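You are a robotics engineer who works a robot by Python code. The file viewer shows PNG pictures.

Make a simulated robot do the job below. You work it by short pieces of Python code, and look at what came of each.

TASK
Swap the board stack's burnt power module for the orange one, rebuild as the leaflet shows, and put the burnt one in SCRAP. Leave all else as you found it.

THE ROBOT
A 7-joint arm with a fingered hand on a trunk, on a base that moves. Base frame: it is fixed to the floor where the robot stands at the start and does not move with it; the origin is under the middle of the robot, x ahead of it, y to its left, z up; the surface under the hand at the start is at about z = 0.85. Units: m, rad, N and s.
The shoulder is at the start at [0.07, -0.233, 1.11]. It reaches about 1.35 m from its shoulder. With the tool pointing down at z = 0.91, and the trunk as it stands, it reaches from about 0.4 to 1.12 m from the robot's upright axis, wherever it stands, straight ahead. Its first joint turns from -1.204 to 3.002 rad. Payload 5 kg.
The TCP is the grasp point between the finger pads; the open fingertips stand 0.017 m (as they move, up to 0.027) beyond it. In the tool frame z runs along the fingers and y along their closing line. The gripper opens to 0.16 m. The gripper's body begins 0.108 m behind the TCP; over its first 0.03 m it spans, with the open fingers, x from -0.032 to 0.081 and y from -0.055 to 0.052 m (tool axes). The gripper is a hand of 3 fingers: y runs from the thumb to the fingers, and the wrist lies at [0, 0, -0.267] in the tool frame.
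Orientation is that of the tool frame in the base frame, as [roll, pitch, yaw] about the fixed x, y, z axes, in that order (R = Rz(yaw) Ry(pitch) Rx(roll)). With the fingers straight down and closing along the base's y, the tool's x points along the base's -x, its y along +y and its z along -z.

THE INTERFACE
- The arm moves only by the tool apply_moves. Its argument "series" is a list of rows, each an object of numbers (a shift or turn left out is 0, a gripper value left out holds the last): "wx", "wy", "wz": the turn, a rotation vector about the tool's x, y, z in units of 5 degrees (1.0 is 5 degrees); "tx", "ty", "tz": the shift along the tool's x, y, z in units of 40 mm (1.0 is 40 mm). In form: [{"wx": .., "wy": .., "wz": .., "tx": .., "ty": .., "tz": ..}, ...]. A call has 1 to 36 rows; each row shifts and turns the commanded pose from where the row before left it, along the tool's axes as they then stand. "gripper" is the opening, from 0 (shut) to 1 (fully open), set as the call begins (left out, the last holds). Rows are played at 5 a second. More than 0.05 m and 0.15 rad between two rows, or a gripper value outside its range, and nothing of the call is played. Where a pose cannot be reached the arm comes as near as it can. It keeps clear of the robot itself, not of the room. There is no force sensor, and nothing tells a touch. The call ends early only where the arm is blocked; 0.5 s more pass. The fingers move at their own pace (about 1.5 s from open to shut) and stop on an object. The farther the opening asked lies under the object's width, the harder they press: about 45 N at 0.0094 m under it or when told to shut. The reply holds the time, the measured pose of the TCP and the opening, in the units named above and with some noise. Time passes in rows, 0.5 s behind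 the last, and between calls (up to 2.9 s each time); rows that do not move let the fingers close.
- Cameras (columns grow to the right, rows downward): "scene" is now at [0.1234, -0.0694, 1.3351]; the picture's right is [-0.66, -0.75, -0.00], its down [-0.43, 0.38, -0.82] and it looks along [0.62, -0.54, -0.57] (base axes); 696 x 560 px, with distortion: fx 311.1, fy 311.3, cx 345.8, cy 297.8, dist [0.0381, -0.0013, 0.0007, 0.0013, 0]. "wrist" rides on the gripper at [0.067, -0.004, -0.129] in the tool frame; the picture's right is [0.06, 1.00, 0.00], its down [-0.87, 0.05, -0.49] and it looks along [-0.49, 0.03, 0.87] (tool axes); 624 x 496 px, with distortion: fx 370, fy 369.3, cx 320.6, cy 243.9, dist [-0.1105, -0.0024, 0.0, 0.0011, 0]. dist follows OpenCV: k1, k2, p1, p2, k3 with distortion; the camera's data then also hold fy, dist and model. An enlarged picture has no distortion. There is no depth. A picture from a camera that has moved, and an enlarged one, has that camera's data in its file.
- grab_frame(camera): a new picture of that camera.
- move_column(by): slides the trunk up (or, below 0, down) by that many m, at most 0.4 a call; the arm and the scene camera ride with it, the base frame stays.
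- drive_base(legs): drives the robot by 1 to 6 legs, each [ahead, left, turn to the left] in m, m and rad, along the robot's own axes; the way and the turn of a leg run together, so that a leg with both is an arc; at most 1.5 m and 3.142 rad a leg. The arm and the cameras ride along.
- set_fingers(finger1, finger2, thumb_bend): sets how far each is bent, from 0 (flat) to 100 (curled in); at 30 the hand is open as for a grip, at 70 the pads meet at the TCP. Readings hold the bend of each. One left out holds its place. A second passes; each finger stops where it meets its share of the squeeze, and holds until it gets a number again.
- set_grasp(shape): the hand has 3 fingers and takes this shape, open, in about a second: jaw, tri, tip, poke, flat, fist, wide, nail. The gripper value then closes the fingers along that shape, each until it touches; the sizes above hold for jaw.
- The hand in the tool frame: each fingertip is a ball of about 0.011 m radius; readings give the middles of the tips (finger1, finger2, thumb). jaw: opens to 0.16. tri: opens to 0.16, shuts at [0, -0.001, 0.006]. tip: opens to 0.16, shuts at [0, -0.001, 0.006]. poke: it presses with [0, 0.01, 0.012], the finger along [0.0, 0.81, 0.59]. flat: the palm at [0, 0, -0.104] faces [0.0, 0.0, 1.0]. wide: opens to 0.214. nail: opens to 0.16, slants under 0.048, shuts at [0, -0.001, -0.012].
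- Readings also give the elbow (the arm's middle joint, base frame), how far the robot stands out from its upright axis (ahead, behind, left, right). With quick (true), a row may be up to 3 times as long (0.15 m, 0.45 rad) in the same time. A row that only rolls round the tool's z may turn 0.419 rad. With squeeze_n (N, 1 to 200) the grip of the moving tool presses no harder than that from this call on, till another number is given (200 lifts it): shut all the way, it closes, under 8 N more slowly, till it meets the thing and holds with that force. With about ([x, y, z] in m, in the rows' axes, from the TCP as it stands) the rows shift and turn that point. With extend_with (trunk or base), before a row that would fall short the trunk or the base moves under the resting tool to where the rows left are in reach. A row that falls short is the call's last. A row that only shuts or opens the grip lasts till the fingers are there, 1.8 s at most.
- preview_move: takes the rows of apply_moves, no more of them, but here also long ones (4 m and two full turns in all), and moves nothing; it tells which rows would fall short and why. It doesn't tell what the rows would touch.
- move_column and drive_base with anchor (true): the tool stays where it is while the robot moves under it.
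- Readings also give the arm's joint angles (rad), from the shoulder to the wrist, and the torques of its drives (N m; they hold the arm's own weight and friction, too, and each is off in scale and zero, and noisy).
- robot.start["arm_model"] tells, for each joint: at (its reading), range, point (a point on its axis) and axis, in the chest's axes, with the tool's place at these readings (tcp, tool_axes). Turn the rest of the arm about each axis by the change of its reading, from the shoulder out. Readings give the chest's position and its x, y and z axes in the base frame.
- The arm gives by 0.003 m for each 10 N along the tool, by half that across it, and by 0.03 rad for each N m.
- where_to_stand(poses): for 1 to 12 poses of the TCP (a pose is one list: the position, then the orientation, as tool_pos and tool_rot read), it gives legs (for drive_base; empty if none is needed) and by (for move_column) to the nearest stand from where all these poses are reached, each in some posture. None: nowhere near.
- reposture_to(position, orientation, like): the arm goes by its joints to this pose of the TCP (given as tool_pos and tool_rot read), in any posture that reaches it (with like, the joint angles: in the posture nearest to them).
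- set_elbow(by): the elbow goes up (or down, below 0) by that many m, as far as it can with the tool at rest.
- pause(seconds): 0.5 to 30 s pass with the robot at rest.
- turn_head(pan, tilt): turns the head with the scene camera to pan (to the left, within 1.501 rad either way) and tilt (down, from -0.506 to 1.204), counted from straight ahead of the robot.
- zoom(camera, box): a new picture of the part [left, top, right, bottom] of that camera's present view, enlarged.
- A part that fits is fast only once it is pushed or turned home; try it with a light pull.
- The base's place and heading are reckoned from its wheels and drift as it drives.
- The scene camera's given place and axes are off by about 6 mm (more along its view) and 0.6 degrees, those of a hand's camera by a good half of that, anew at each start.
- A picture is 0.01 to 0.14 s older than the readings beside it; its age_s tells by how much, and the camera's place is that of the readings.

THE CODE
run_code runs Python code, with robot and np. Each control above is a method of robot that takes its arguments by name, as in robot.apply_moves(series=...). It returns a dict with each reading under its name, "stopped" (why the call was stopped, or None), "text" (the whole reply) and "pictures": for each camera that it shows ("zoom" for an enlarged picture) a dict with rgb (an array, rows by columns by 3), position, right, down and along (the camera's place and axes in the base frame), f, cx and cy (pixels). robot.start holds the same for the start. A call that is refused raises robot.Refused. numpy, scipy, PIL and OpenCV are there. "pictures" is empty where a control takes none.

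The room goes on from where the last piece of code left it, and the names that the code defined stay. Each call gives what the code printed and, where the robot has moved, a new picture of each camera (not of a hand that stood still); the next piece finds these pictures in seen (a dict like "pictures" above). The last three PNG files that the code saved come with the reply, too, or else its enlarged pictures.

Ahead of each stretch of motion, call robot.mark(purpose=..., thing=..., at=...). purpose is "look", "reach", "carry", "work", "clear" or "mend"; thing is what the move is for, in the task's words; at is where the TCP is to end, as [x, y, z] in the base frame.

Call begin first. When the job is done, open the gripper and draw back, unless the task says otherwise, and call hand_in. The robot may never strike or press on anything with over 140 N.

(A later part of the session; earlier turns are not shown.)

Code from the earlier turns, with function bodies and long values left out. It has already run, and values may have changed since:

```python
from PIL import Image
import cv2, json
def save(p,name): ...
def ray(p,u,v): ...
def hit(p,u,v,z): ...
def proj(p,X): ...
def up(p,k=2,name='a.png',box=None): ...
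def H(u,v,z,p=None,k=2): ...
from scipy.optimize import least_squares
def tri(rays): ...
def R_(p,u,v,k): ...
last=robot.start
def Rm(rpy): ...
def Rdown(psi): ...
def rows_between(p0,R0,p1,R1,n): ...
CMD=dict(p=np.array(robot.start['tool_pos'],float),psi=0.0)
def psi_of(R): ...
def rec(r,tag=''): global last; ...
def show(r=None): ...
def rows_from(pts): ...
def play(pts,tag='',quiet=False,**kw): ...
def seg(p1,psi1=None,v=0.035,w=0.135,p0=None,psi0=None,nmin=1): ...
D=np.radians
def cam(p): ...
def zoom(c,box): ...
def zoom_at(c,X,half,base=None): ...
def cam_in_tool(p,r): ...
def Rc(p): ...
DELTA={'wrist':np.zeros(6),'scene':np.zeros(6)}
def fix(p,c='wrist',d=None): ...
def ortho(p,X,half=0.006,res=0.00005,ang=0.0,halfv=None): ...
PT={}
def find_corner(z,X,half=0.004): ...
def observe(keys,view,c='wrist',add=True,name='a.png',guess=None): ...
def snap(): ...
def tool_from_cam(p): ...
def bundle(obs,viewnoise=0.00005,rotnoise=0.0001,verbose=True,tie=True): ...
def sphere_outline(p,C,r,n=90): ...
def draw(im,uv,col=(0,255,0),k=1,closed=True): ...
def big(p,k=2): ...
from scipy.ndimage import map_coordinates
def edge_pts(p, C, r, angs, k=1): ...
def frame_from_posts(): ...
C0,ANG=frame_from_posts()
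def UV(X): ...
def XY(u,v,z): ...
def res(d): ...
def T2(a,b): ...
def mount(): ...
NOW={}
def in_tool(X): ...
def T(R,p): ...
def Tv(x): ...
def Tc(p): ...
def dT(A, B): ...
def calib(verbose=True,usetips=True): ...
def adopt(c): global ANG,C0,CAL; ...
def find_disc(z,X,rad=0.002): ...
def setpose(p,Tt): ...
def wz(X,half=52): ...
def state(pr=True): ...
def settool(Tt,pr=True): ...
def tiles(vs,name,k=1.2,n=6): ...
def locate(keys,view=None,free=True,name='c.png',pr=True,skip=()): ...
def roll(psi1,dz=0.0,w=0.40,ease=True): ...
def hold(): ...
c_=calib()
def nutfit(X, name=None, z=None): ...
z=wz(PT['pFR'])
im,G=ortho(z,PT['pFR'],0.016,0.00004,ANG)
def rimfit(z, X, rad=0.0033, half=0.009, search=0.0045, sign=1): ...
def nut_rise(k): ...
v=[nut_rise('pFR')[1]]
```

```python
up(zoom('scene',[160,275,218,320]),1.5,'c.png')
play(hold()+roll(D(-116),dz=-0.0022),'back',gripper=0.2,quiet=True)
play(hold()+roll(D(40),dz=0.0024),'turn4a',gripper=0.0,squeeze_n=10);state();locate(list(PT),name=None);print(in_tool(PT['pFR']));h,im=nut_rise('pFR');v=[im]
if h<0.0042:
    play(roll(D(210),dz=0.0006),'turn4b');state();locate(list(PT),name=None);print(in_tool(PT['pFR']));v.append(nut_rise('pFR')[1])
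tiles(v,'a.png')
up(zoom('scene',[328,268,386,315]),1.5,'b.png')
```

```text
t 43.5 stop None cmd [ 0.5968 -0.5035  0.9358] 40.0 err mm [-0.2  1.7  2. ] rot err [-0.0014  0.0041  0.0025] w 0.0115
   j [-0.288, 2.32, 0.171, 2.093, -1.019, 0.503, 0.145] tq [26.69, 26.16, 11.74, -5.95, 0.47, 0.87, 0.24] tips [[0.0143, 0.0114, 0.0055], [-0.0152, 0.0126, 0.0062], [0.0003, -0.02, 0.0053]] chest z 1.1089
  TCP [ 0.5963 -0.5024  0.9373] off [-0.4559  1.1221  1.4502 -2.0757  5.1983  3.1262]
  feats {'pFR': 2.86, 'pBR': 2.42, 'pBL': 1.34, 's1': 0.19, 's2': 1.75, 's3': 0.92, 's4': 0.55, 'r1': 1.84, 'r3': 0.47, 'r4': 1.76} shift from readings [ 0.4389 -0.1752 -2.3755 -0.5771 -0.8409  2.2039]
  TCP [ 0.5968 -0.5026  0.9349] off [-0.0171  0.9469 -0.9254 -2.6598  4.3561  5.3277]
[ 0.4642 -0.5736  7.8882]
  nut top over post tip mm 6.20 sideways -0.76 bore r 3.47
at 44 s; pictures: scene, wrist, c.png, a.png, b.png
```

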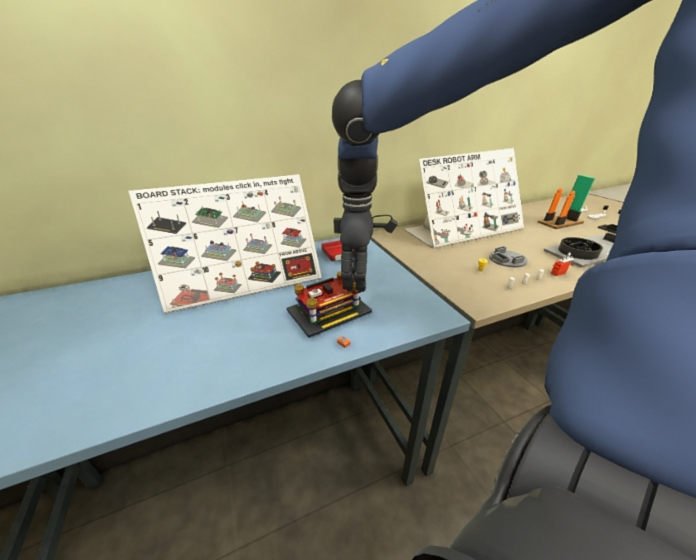

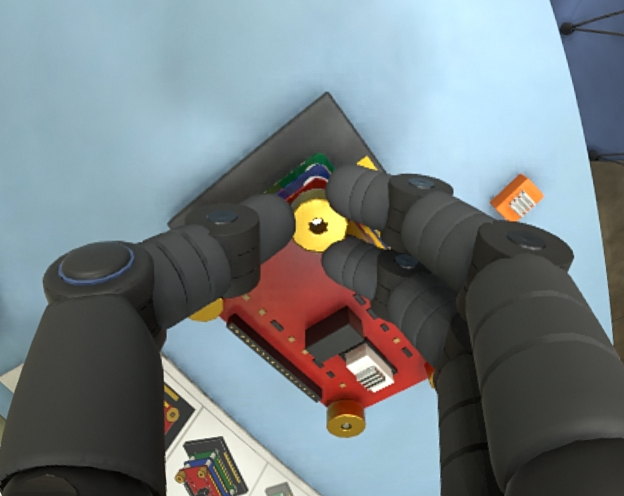

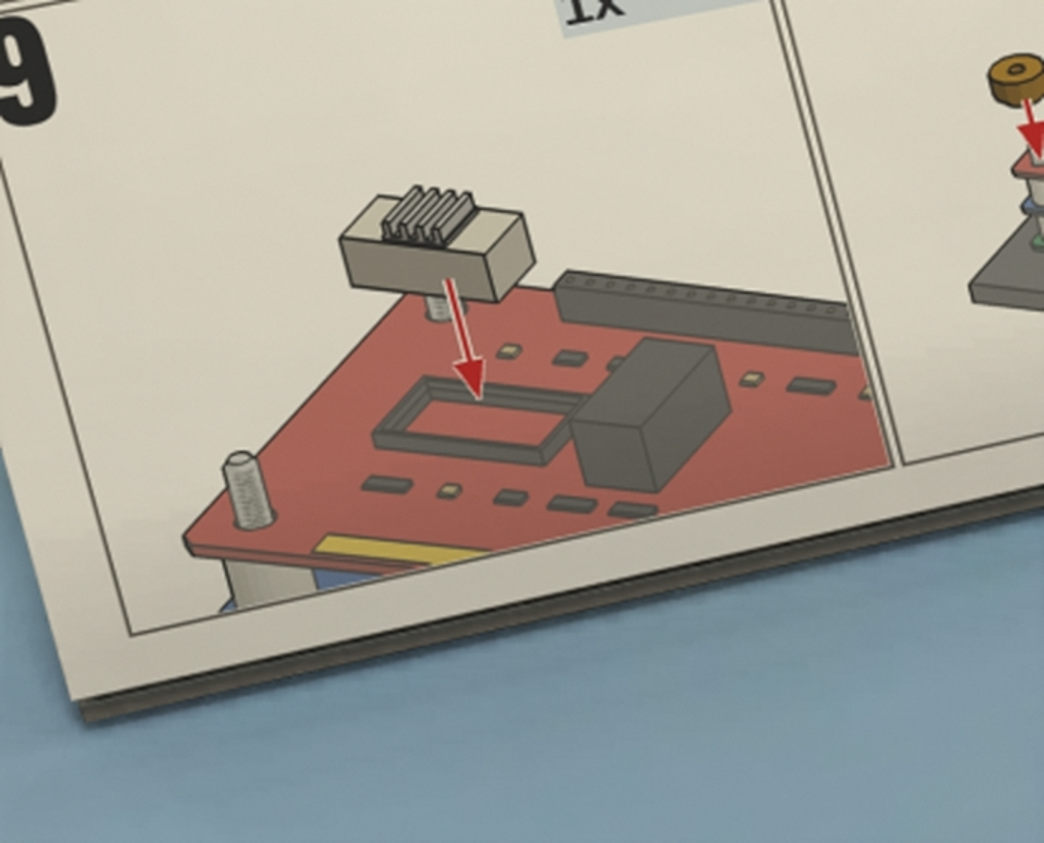

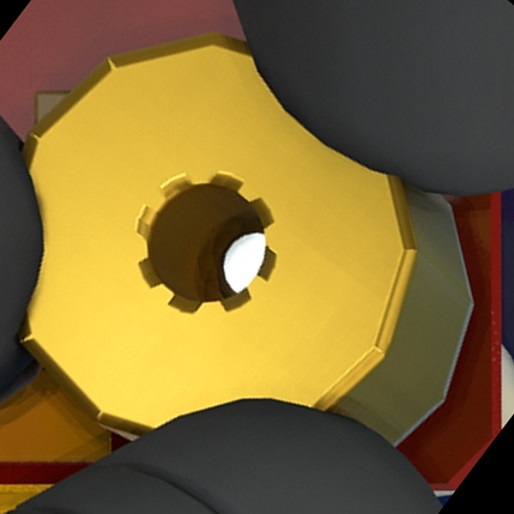

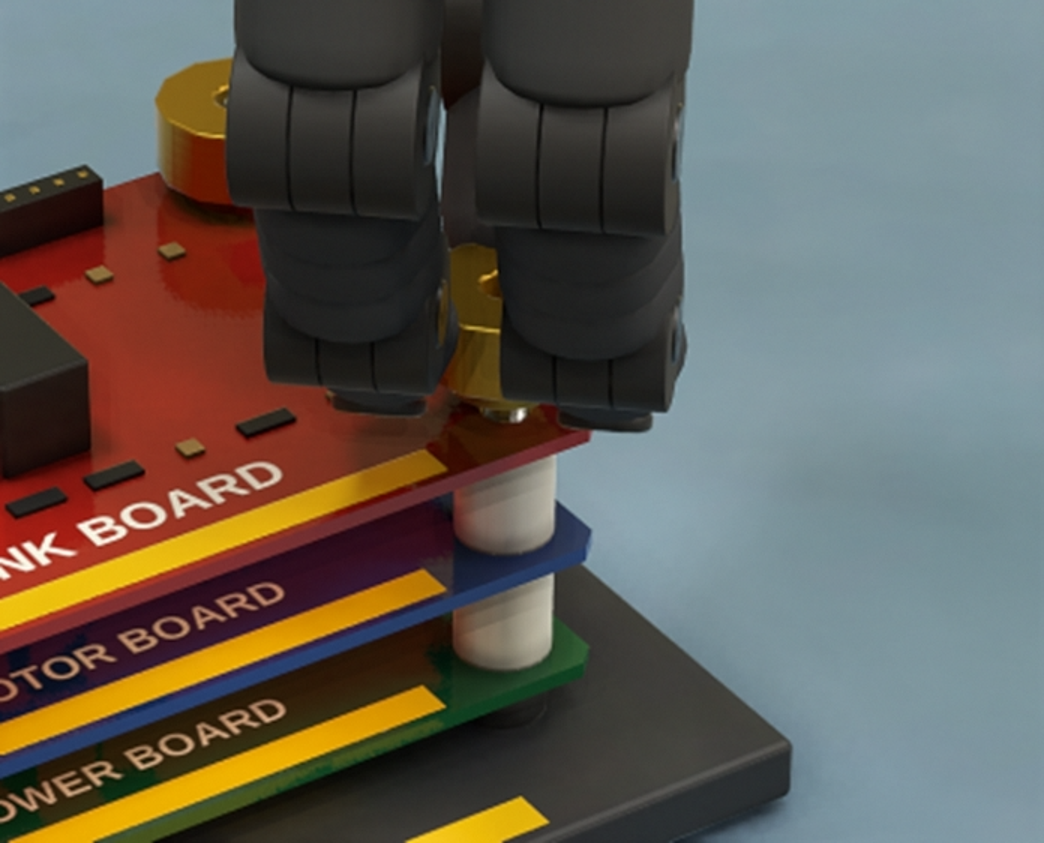

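```python
def path(wps,psi1=None,vmax=0.045,v0=0.01,v1=0.01,acc=0.014,rad=0.025,turn=(0.0,1.0),wmax=0.14):
    P=[CMD['p'].copy()]+[np.array(w,float) for w in wps];psi0=CMD['psi'];psi1=psi0 if psi1 is None else psi1
    dense=[P[0]]
    for i in range(1,len(P)-1):
        a,b,c=P[i-1],P[i],P[i+1];la,lc=np.linalg.norm(b-a),np.linalg.norm(c-b)
        rr=rad[i-1] if hasattr(rad,'__len__') else rad
        s=b+(a-b)/la*min(rr,la*0.5);e=b+(c-b)/lc*min(rr,lc*0.5)
        dense+=list(np.linspace(dense[-1],s,30)[1:])+[(1-t)**2*s+2*t*(1-t)*b+t*t*e for t in np.linspace(0,1,20)[1:]]
    dense+=list(np.linspace(dense[-1],P[-1],30)[1:]);dense=np.array(dense)
    s=np.concatenate([[0],np.cumsum(np.linalg.norm(np.diff(dense,axis=0),axis=1))]);L=s[-1]
    ss=np.linspace(0,L,600);dense=np.stack([np.interp(ss,s,dense[:,k]) for k in range(3)],1)
    f=np.clip((ss/L-turn[0])/(turn[1]-turn[0]),0,1);ps=psi0+(psi1-psi0)*f
    v=np.minimum(vmax,np.minimum(np.sqrt(v0**2+2*acc*ss),np.sqrt(v1**2+2*acc*(L-ss))))
    dt=np.maximum(np.diff(ss)/(v[1:]+v[:-1])*2,np.abs(np.diff(ps))/wmax);t=np.concatenate([[0],np.cumsum(dt)])
    n=max(1,int(np.ceil(t[-1])));tt=np.linspace(0,t[-1],n+1)[1:]
    return [(np.array([np.interp(x,t,dense[:,k]) for k in range(3)]),float(np.interp(x,t,ps))) for x in tt]
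ZT=0.854
OFF=np.array([-0.0005,0.0007,0.0015])
PARK={'nFR':(0.135,-0.035),'nBR':(0.135,0.035),'nFL':(-0.135,-0.035),'nBL':(-0.135,0.035),'sFR':(0.187,-0.035),'sBR':(0.187,0.035),'sFL':(-0.187,-0.035),'sBL':(-0.187,0.035)}
g=XY(*PARK['nFR'],ZT+0.0205)
robot.mark(purpose='carry',thing='front right nut',at=list(g))
p=CMD['p'].copy();gq=g-OFF
pts=path([[p[0],p[1],0.962],[gq[0],gq[1],0.955],gq],D(-70),v0=0.004,v1=0.005,acc=0.007,rad=[0.012,0.03],turn=(0.08,0.9))
print(len(pts));play(pts,'park');state()
up(zoom('scene',[350,280,408,327]),1.5,'b.png')
up(wz(NOW['p']+[0,0,-0.005],70),1.5,'a.png')
```

```text
17
t 47.3 stop None cmd [ 0.5859 -0.5781  0.873 ] -70.0 err mm [-0.306   0.8466  0.8   ] rot err [0.0029 0.0038 0.0001] w 0.0
   j [-0.325, 2.107, 0.182, 2.03, -1.175, 0.367, 1.89] tq [25.34, 32.8, 14.39, -4.59, 0.08, 0.03, -0.15] tips [[0.0141, 0.0041, 0.0062], [-0.0146, 0.0038, 0.0048], [0.0002, -0.0076, 0.0041]] chest z 1.1089
  TCP [ 0.5859 -0.5775  0.8742] off [0.002  0.6245 1.2097 3.1059 3.9451 1.1289]
at 50 s; pictures: scene, wrist, b.png, a.png
```

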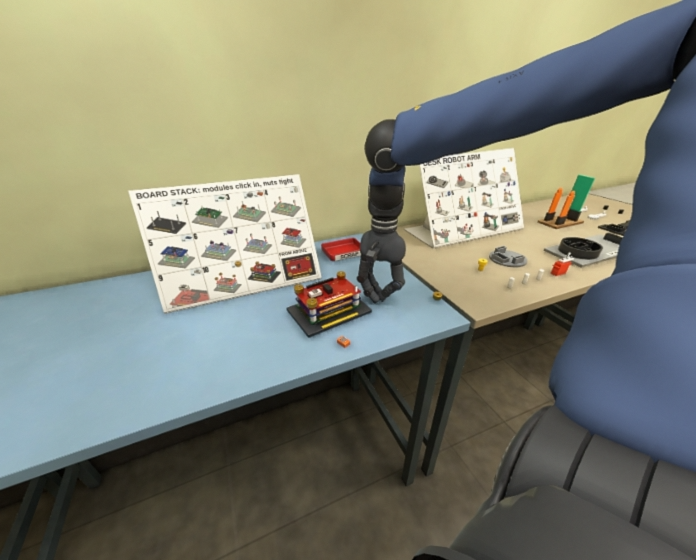

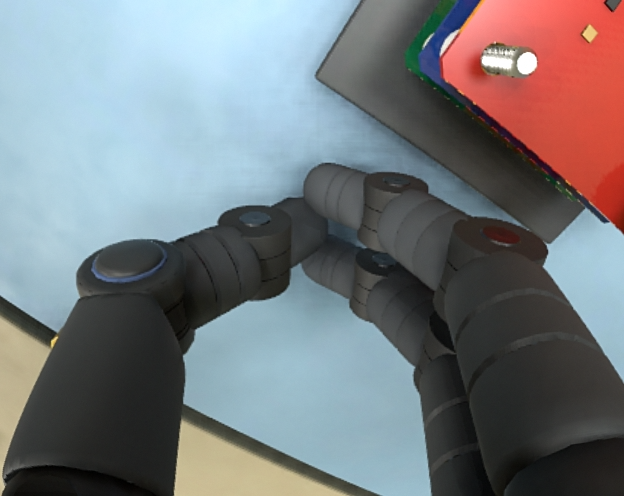

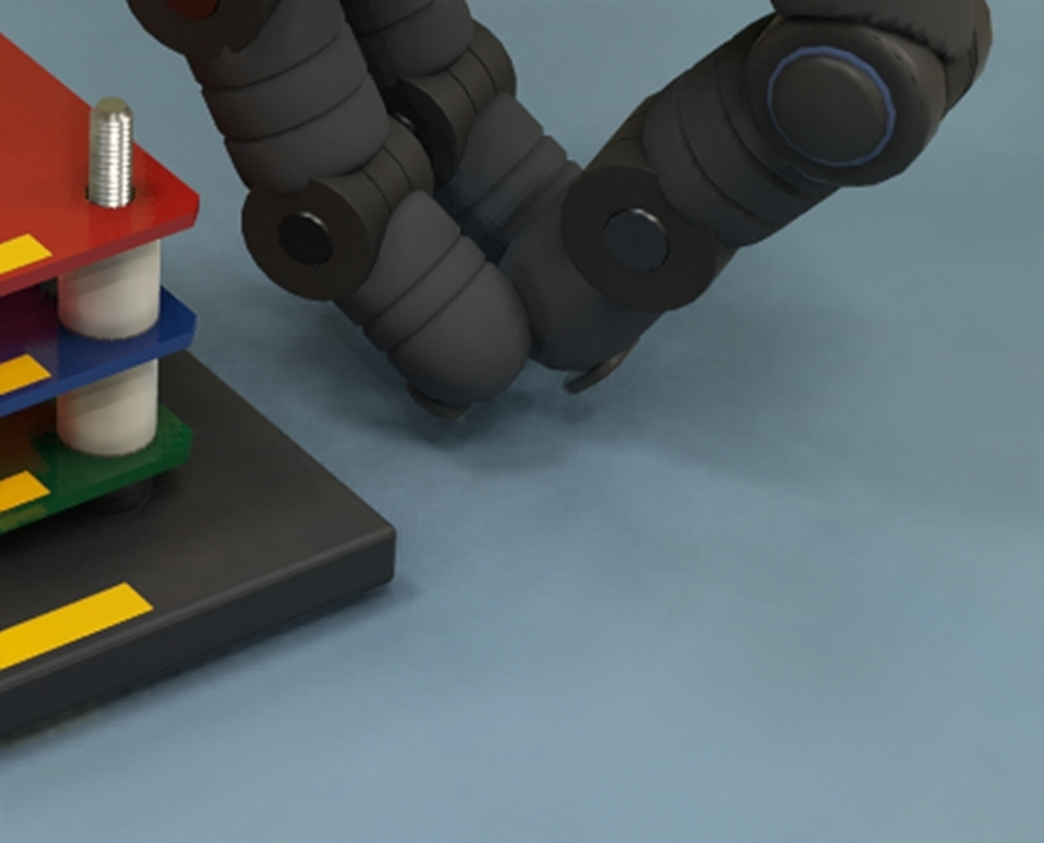

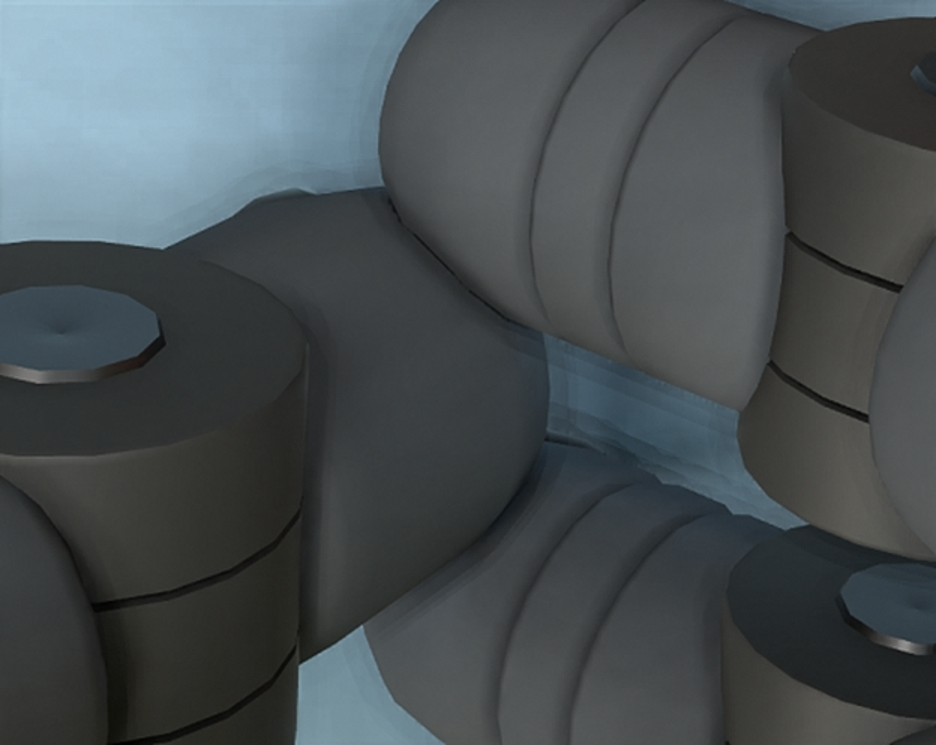

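```python
Zn=zoom('scene',[408,272,466,319]);up(Zn,1.5,'a.png')
up(zoom('wrist',[0,290,110,378]),1.2,'b.png')
up(zoom('wrist',[430,10,570,120]),1.5,'c.png')
print(cam(Zn));print(last['text'])
```

```text
{'position': array([ 0.1239, -0.0687,  1.3342]), 'right': array([-0.6565, -0.7544, -0.0025]), 'down': array([-0.4299,  0.3768, -0.8205]), 'along': array([ 0.6199, -0.5376, -0.5716]), 'f': 3729.7, 'cx': -739.4, 'cy': 308.0, 'age_s': 0.026}
t: 47.3
tool_pos: [0.5856, -0.5773, 0.8738]
tool_rot: [-3.139, -0.004, 1.92]
grip_width: 0.0
shape: tri
bend: [72.0, 72.0, 71.0]
fingertips: [[0.0141, 0.0041, 0.0062], [-0.0146, 0.0038, 0.0048], [0.0002, -0.0076, 0.0041]]
joint angles: [-0.325, 2.107, 0.182, 2.03, -1.175, 0.367, 1.89]
joint torques: [25.34, 32.8, 14.39, -4.59, 0.08, 0.03, -0.15]
elbow: [0.1947, -0.713, 1.3733]
joints allow a turn about the tool's z of: [1.047, -5.061]
trunk travel left (down, up): [-0.5, 0.44]
robot x, y, heading: [0.0003, 0.0034, -0.008]
stands out: [0.651, 0.28, 0.28, 0.821]
chest position: [0.0029, -0.0062, 1.1089]
chest axes: [[1.0, 0.0, -0.003], [0.0, 1.0, 0.0058], [0.003, -0.0058, 1.0]]
head pan, tilt: [-0.716, 0.602]
at 53 s; pictures: a.png, b.png, c.png
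```

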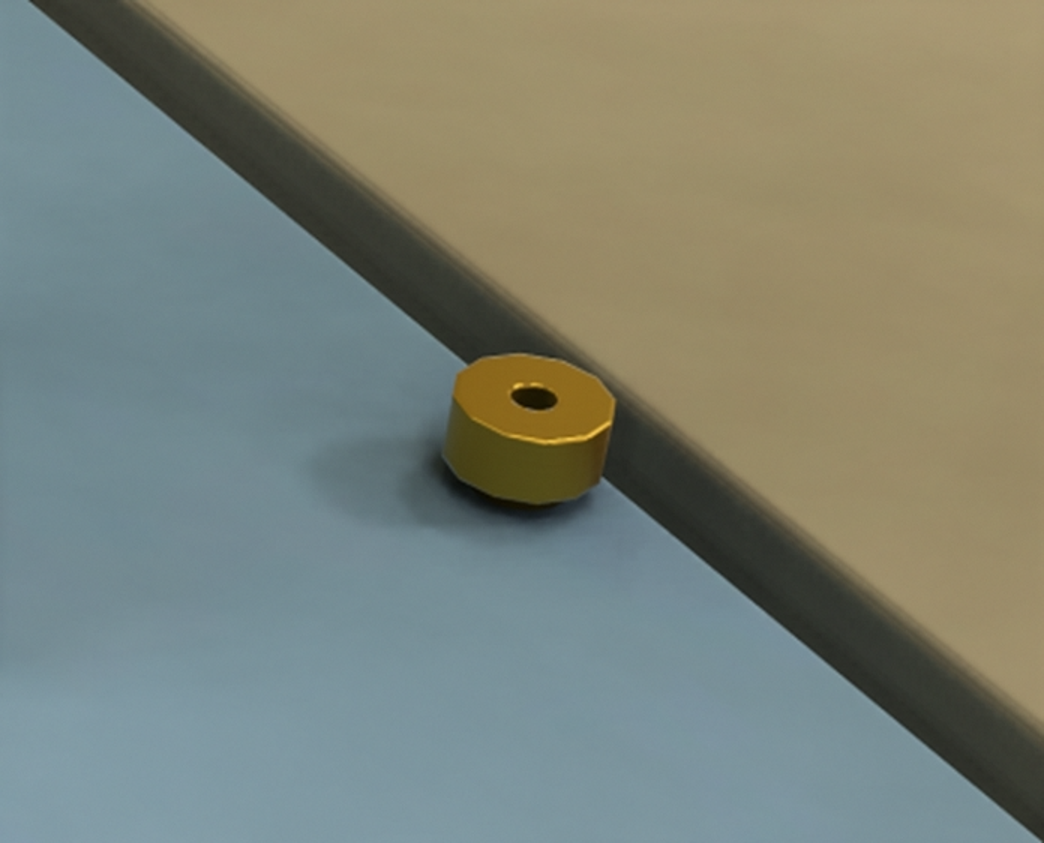

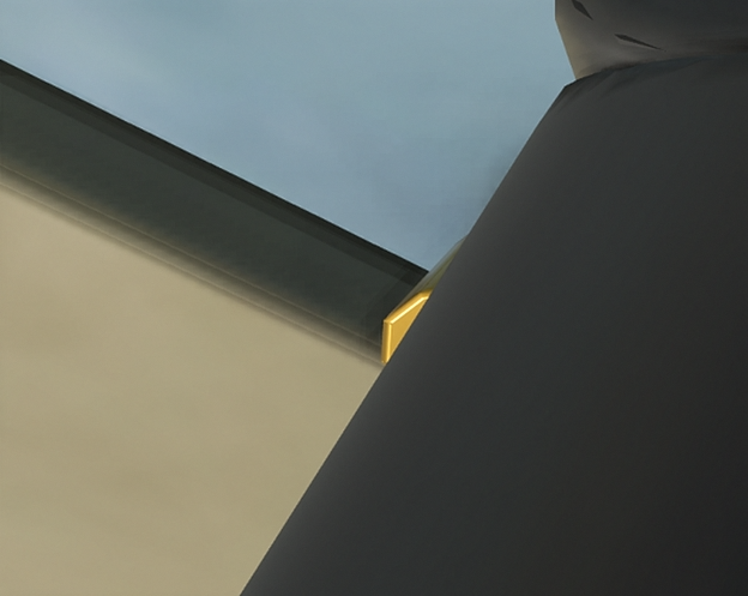

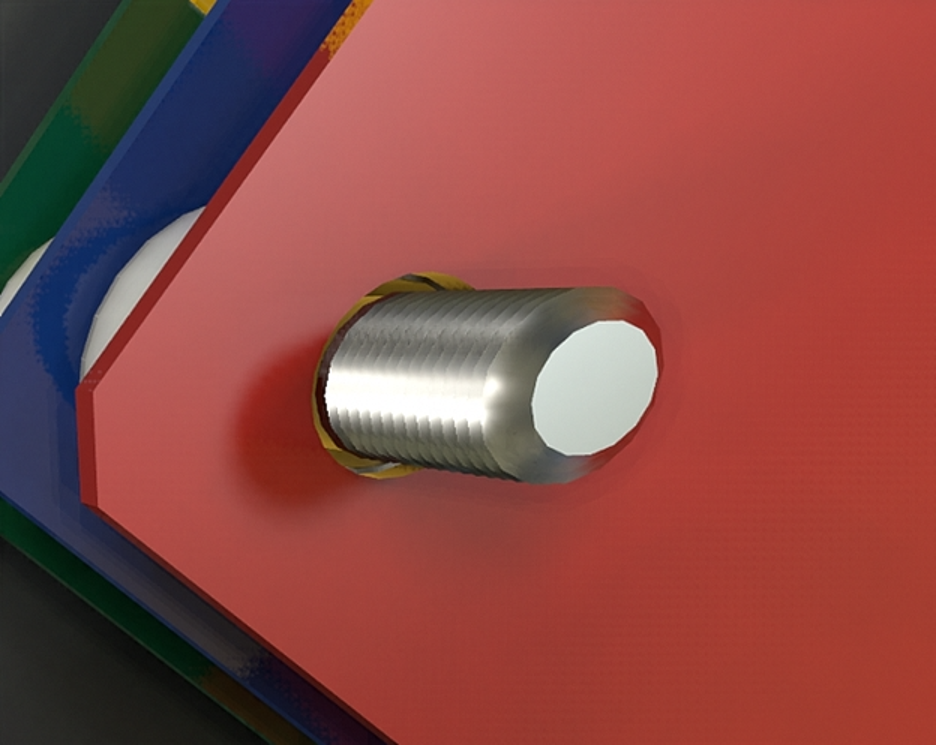

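```python
def scene_cal(name=None):
    base=robot.grab_frame(camera='scene')['pictures']['scene']
    z0=zoom('scene',[282,265,378,345]);d=DELTA['scene'].copy()
    for it in range(2):
        z=fix(z0,d=d);ob={};vs=[]
        for k in SKEYS:
            try:
                P,s,vis=find_corner(z,PT[k],0.005);ob[k]=proj(z,P)[0];vs.append(cv2.resize(vis,(161,161)))
            except Exception as e: pass
        f=least_squares(lambda d:np.concatenate([(proj(fix(z0,d=d),PT[k])[0]-uv)/0.4 for k,uv in ob.items()]+[(d[:3]-DELTA['scene'][:3])/0.003,(d[3:]-DELTA['scene'][3:])/0.004]),d,x_scale=0.001,loss='soft_l1');d=f.x
    print('scene',d*1000,np.abs(f.fun[:-6]).max()*0.4)
    if name: tiles(vs,name)
    return d
for k in ['r1','r2','r3','r4']:
    PT['b'+k[1]]=PT[k]-[0,0,0.02];PT['g'+k[1]]=PT[k]-[0,0,0.04]
SKEYS=['s1','s2','s3','s4','r1','r2','r3','r4']
ds=scene_cal()
zn=fix(Zn,d=ds)
for z in (0.868,0.869,0.870): print('nut',H(534,396,z,zn,1.5),UV(H(534,396,z,zn,1.5)))
e1=H(30,0,ZT,zn,1.5);e2=H(1043,842,ZT,zn,1.5);N=H(534,396,0.869,zn,1.5);t=(e2-e1)/np.linalg.norm(e2-e1)
print('edge',e1,e2,'dist',np.cross(t,N-e1)[2])
Zq=fix(zoom('scene',[350,280,408,327]),d=ds);im=big(Zq)
for t in last['fingertips']: draw(im,sphere_outline(Zq,NOW['p']+NOW['R']@np.array(t),0.011),k=2)
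for x in (0.005,):
    for zz in (0.017,0.020):
        draw(im,proj(Zq,[NOW['p']+NOW['R']@np.array([x,y,zz]) for y in (-0.025,0.01)]),(255,255,0),2)
for z in (0.853,0.855):
    draw(im,proj(Zq,[XY(0.09,0.065,z),XY(0.09,-0.065,z),XY(0,-0.065,z)]),(255,0,0),2,False)
Image.fromarray(im).save('a.png')
im=big(zn,3)
t=np.linspace(0,2*np.pi,13)
for z,r_ in [(0.869,0.012),(0.857,0.012),(0.854,0.008)]:
    draw(im,proj(zn,np.stack([N[0]+r_*np.cos(t),N[1]+r_*np.sin(t),z+0*t],1)),k=3)
up(im,2,'b.png',[800,620,1350,1100])
```

```text
scene [-2.9689 -1.5708  4.1108  2.8942 -4.5569 -0.0134] 0.3016459794076809
nut [ 0.4916 -0.701   0.868 ] [ 271.3337 -108.986   868.    ]
nut [ 0.4908 -0.6996  0.869 ] [ 270.1093 -109.9622  869.    ]
nut [ 0.4901 -0.6983  0.87  ] [ 268.8849 -110.9383  870.    ]
edge [ 0.6312 -0.7563  0.854 ] [ 0.3917 -0.6813  0.854 ] dist -0.01210490433204793
at 57 s; pictures: a.png, b.png
```

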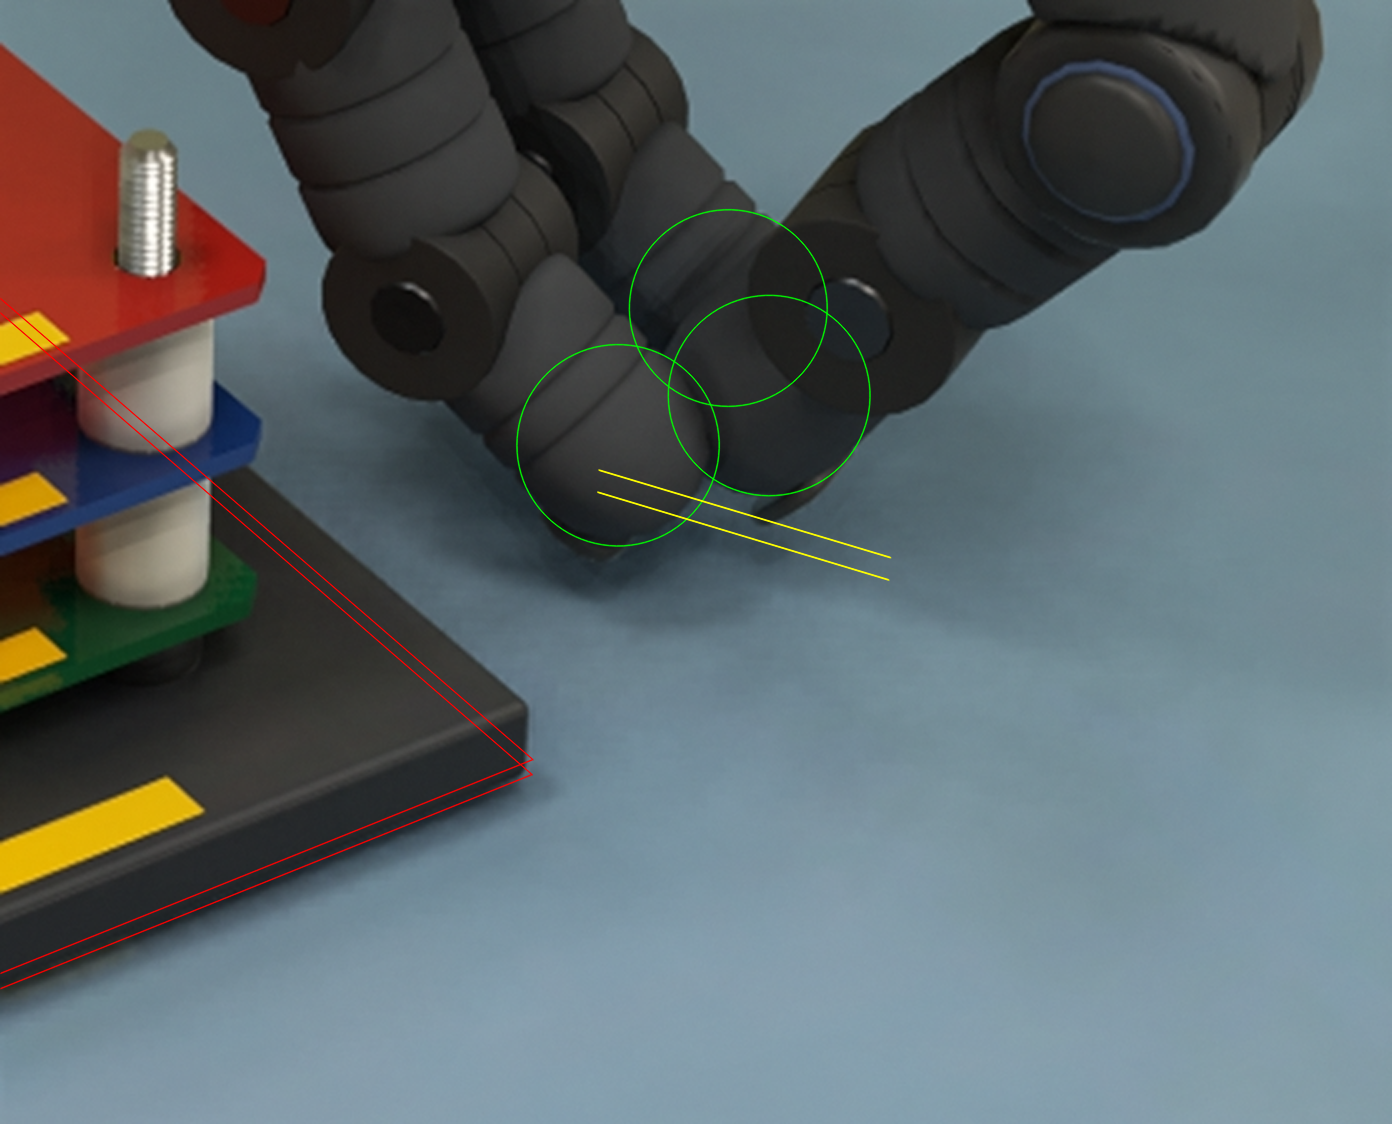

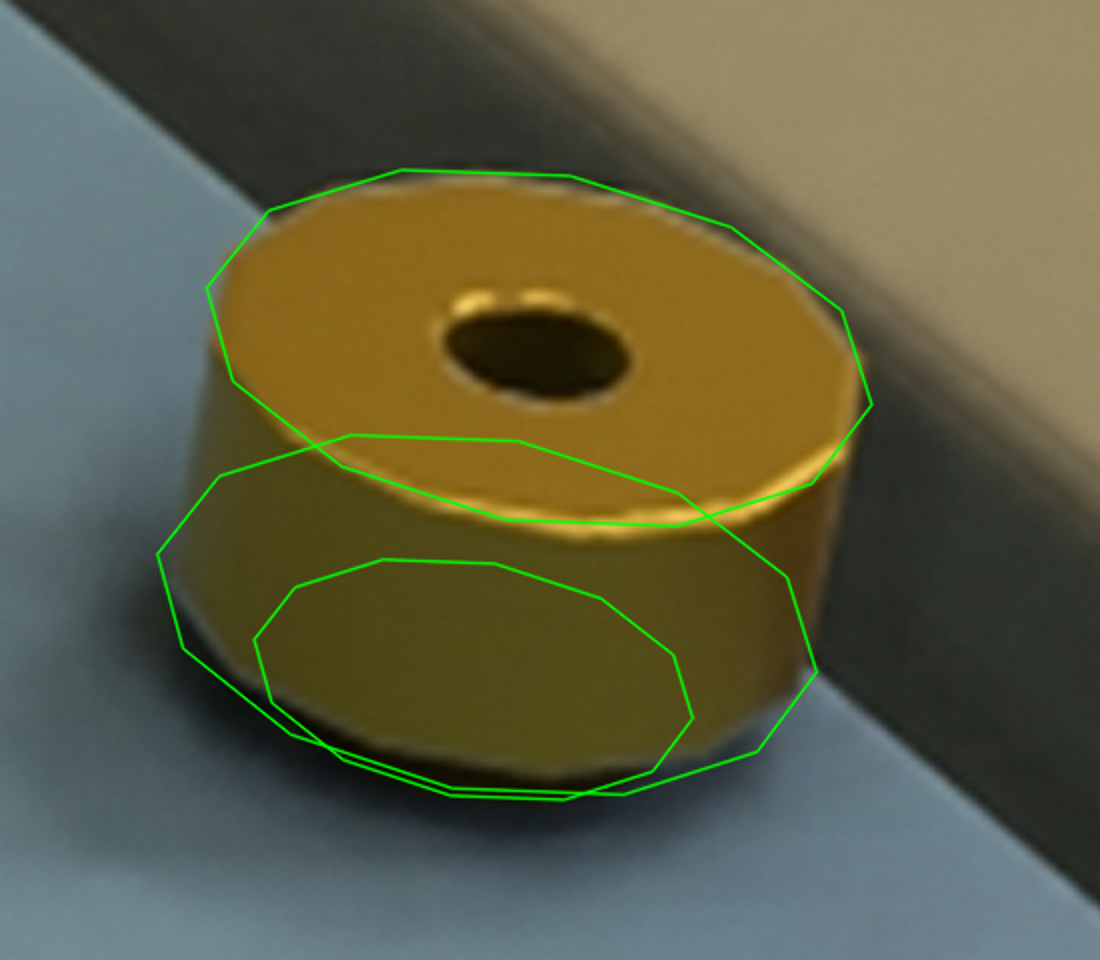

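```python
ZT=0.8528
N=H(534,396,ZT+0.015,zn,1.5);print(N)
robot.mark(purpose='mend',thing='dropped nut',at=[N[0],N[1],ZT+0.019])
p=CMD['p'].copy();gq=np.array([N[0],N[1],0.915])-OFF
play(path([[p[0]-0.01,p[1]-0.015,0.91],gq],D(-17),rad=0.03),'tonut',gripper=0.3)
rec(robot.set_grasp(shape='jaw'))
play(path([gq-[0,0,0.022]]),'tonut2',gripper=0.22);state()
print(last['text'])
up(wz(N,90),1.5,'a.png')
up(zoom('scene',[395,240,485,315]),1.5,'b.png')
```

```text
[ 0.4918 -0.7013  0.8678]
t 59.0 stop None cmd [ 0.4923 -0.702   0.9135] -17.0 err mm [-0.2801  2.3731  2.4   ] rot err [ 0.006  -0.0029  0.0031] w 0.0484
   j [0.113, 2.145, -0.309, 2.0, -1.161, 0.443, 0.693] tq [15.37, 38.26, 14.37, -5.93, 0.17, 0.08, 0.17] tips [[0.0149, 0.0343, 0.0059], [-0.015, 0.0341, 0.0058], [0.0001, -0.0354, 0.0048]] chest z 1.1105
t 60.8 stop None cmd [ 0.4923 -0.702   0.8915] -17.0 err mm [0.4199 1.4731 0.6   ] rot err [0.0027 0.0034 0.0011] w 0.1185
   j [0.093, 2.121, -0.314, 2.005, -1.147, 0.407, 0.705] tq [15.99, 39.36, 13.76, -4.5, 0.09, 0.01, 0.04] tips [[0.0147, 0.0643, 0.0058], [-0.016, 0.0654, 0.0075], [-0.0005, -0.0709, 0.0046]] chest z 1.1103
  TCP [ 0.4927 -0.701   0.892 ] off [0.378  1.0065 0.521  3.2873 1.901  0.4057]
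t: 60.8
tool_pos: [0.4927, -0.7005, 0.8921]
tool_rot: [3.14, -0.004, 2.846]
grip_width: 0.1185
shape: jaw
bend: [43.0, 43.0, 39.0]
fingertips: [[0.0147, 0.0643, 0.0058], [-0.016, 0.0654, 0.0075], [-0.0005, -0.0709, 0.0046]]
joint angles: [0.093, 2.121, -0.314, 2.005, -1.147, 0.407, 0.705]
joint torques: [15.99, 39.36, 13.76, -4.5, 0.09, 0.01, 0.04]
elbow: [0.0772, -0.7184, 1.3986]
joints allow a turn about the tool's z of: [2.269, -3.84]
trunk travel left (down, up): [-0.5, 0.44]
robot x, y, heading: [0.0003, 0.0034, -0.008]
stands out: [0.547, 0.28, 0.28, 0.819]
chest position: [0.003, -0.0063, 1.1103]
chest axes: [[1.0, 0.0, -0.0021], [0.0, 1.0, 0.0062], [0.0021, -0.0062, 1.0]]
head pan, tilt: [-0.716, 0.602]
at 62 s; pictures: scene, wrist, a.png, b.png
```

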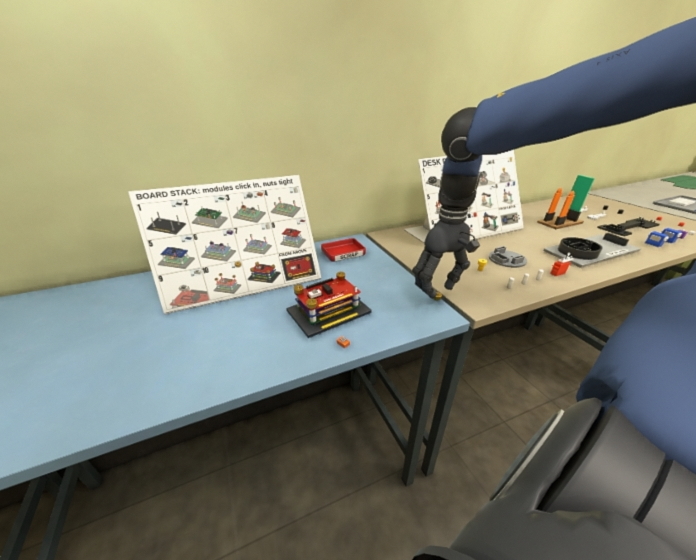

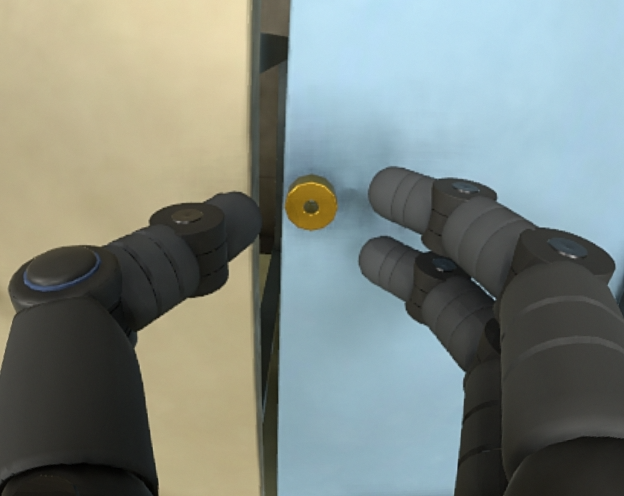

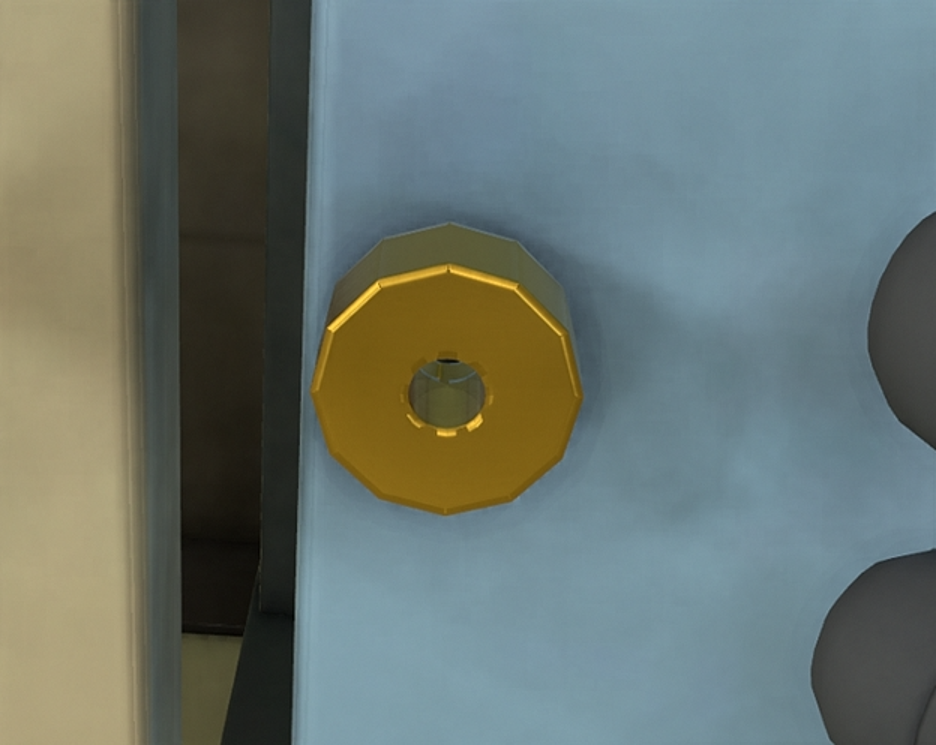

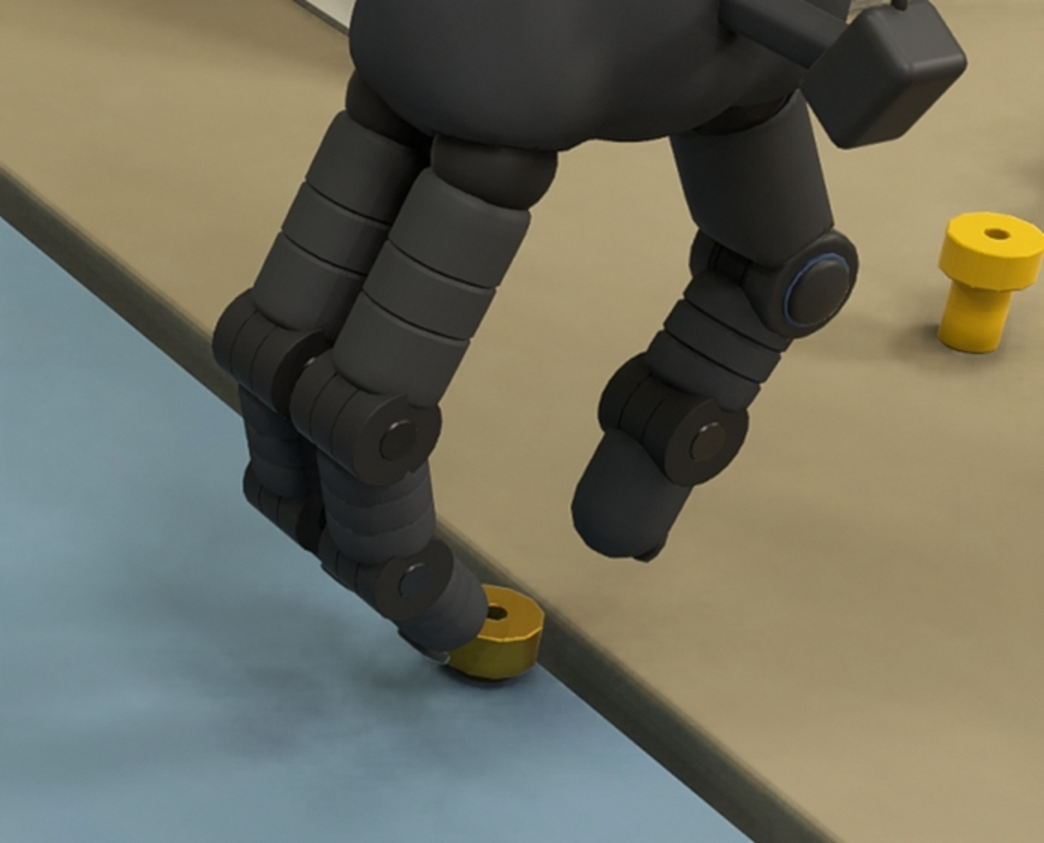

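```python
def rimfit(z,X,rad=0.00335,half=0.010,search=0.0045,feat=lambda f:f[...,0]-0.7*f[...,2]):
    im,G=ortho(z,X,half,ang=ANG);g=cv2.GaussianBlur(feat(im.astype(np.float32)).astype(np.float32),(0,0),1.2)
    n=g.shape[0];c=n//2;rp=rad/0.00005;k=int(rp+22);sr=int(search/0.00005)
    yy,xx=np.mgrid[-k:k+1,-k:k+1];rr=np.hypot(xx,yy)
    a=((rr<rp-2)&(rr>rp-12)).astype(np.float32);b=((rr>rp+2)&(rr<rp+20)).astype(np.float32)
    sc=cv2.filter2D(g,-1,b/b.sum()-a/a.sum());sub=sc[c-sr:c+sr+1,c-sr:c+sr+1];i,j=np.unravel_index(sub.argmax(),sub.shape);cy,cx=i+c-sr+0.,j+c-sr+0.
    t=np.linspace(0,2*np.pi,90,endpoint=False);s=np.arange(rp-9,rp+9,0.25)
    for it in range(2):
        v=map_coordinates(g,[cy+np.sin(t)[:,None]*s,cx+np.cos(t)[:,None]*s],order=1)
        dv=np.gradient(cv2.GaussianBlur(v,(9,1),2),axis=1);r_=s[dv.argmax(1)];m=np.median(dv.max(1));w=np.sqrt(np.clip(dv.max(1),0,m)/m)
        f=least_squares(lambda x:w*(x[0]*np.cos(t)+x[1]*np.sin(t)+x[2]-r_),[0,0,rp],loss='cauchy',f_scale=0.8);cx+=f.x[0];cy+=f.x[1]
    vis=im.copy();cv2.circle(vis,(int(cx*16),int(cy*16)),int(f.x[2]*16),(255,0,0),1,cv2.LINE_AA,4)
    return G[0,0]+(G[0,1]-G[0,0])*cx+(G[1,0]-G[0,0])*cy,f.x[2]*0.05,vis
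def ring(X,r,n=48):
    t=np.linspace(0,2*np.pi,n+1);return np.stack([X[0]+r*np.cos(t),X[1]+r*np.sin(t),X[2]+0*t],1)
z=wz(N);N2,r_,vis=rimfit(z,N);print(N2,r_,(N2-N)*1000,in_tool(N2))
im=big(z,1.5);draw(im,proj(z,ring(N2,0.012)),k=1.5);draw(im,proj(z,ring(N2,0.00335)),k=1.5);Image.fromarray(im).save('c.png')
gq=np.array([N2[0],N2[1],ZT+0.018])-np.array([*NOW['off'][:2],0.001])
play(seg(gq,v=0.007),'down');state()
N3,r_,vis=rimfit(wz(N2),N2);print(N3,r_,in_tool(N3))
up(wz(N2,90),1.5,'a.png')
up(zoom('scene',[408,266,466,313]),1.5,'b.png')
```

```text
[ 0.4928 -0.7035  0.8678] 3.301253856535826 [ 1.069  -2.2597  0.    ] [-0.9992 -2.4613 24.212 ]
t 63.3 stop None cmd [ 0.4925 -0.7045  0.8698] -17.0 err mm [-0.771   0.8393  0.5   ] rot err [0.0031 0.0012 0.0001] w 0.0357
   j [0.084, 2.096, -0.332, 2.007, -1.134, 0.374, 0.705] tq [16.75, 39.97, 12.94, -4.46, 0.2, -0.03, 0.11] tips [[0.0145, 0.0278, 0.0058], [-0.0144, 0.028, 0.0067], [0.0001, -0.0297, 0.0056]] chest z 1.1103
  TCP [ 0.4917 -0.7039  0.8704] off [-0.8008  0.6138  0.6281  3.0968  0.7775  0.5204]
[ 0.4928 -0.7039  0.8678] 3.299627954591925 [-1.094   0.348   2.6273]
at 63 s; pictures: scene, wrist, c.png, a.png, b.png
```

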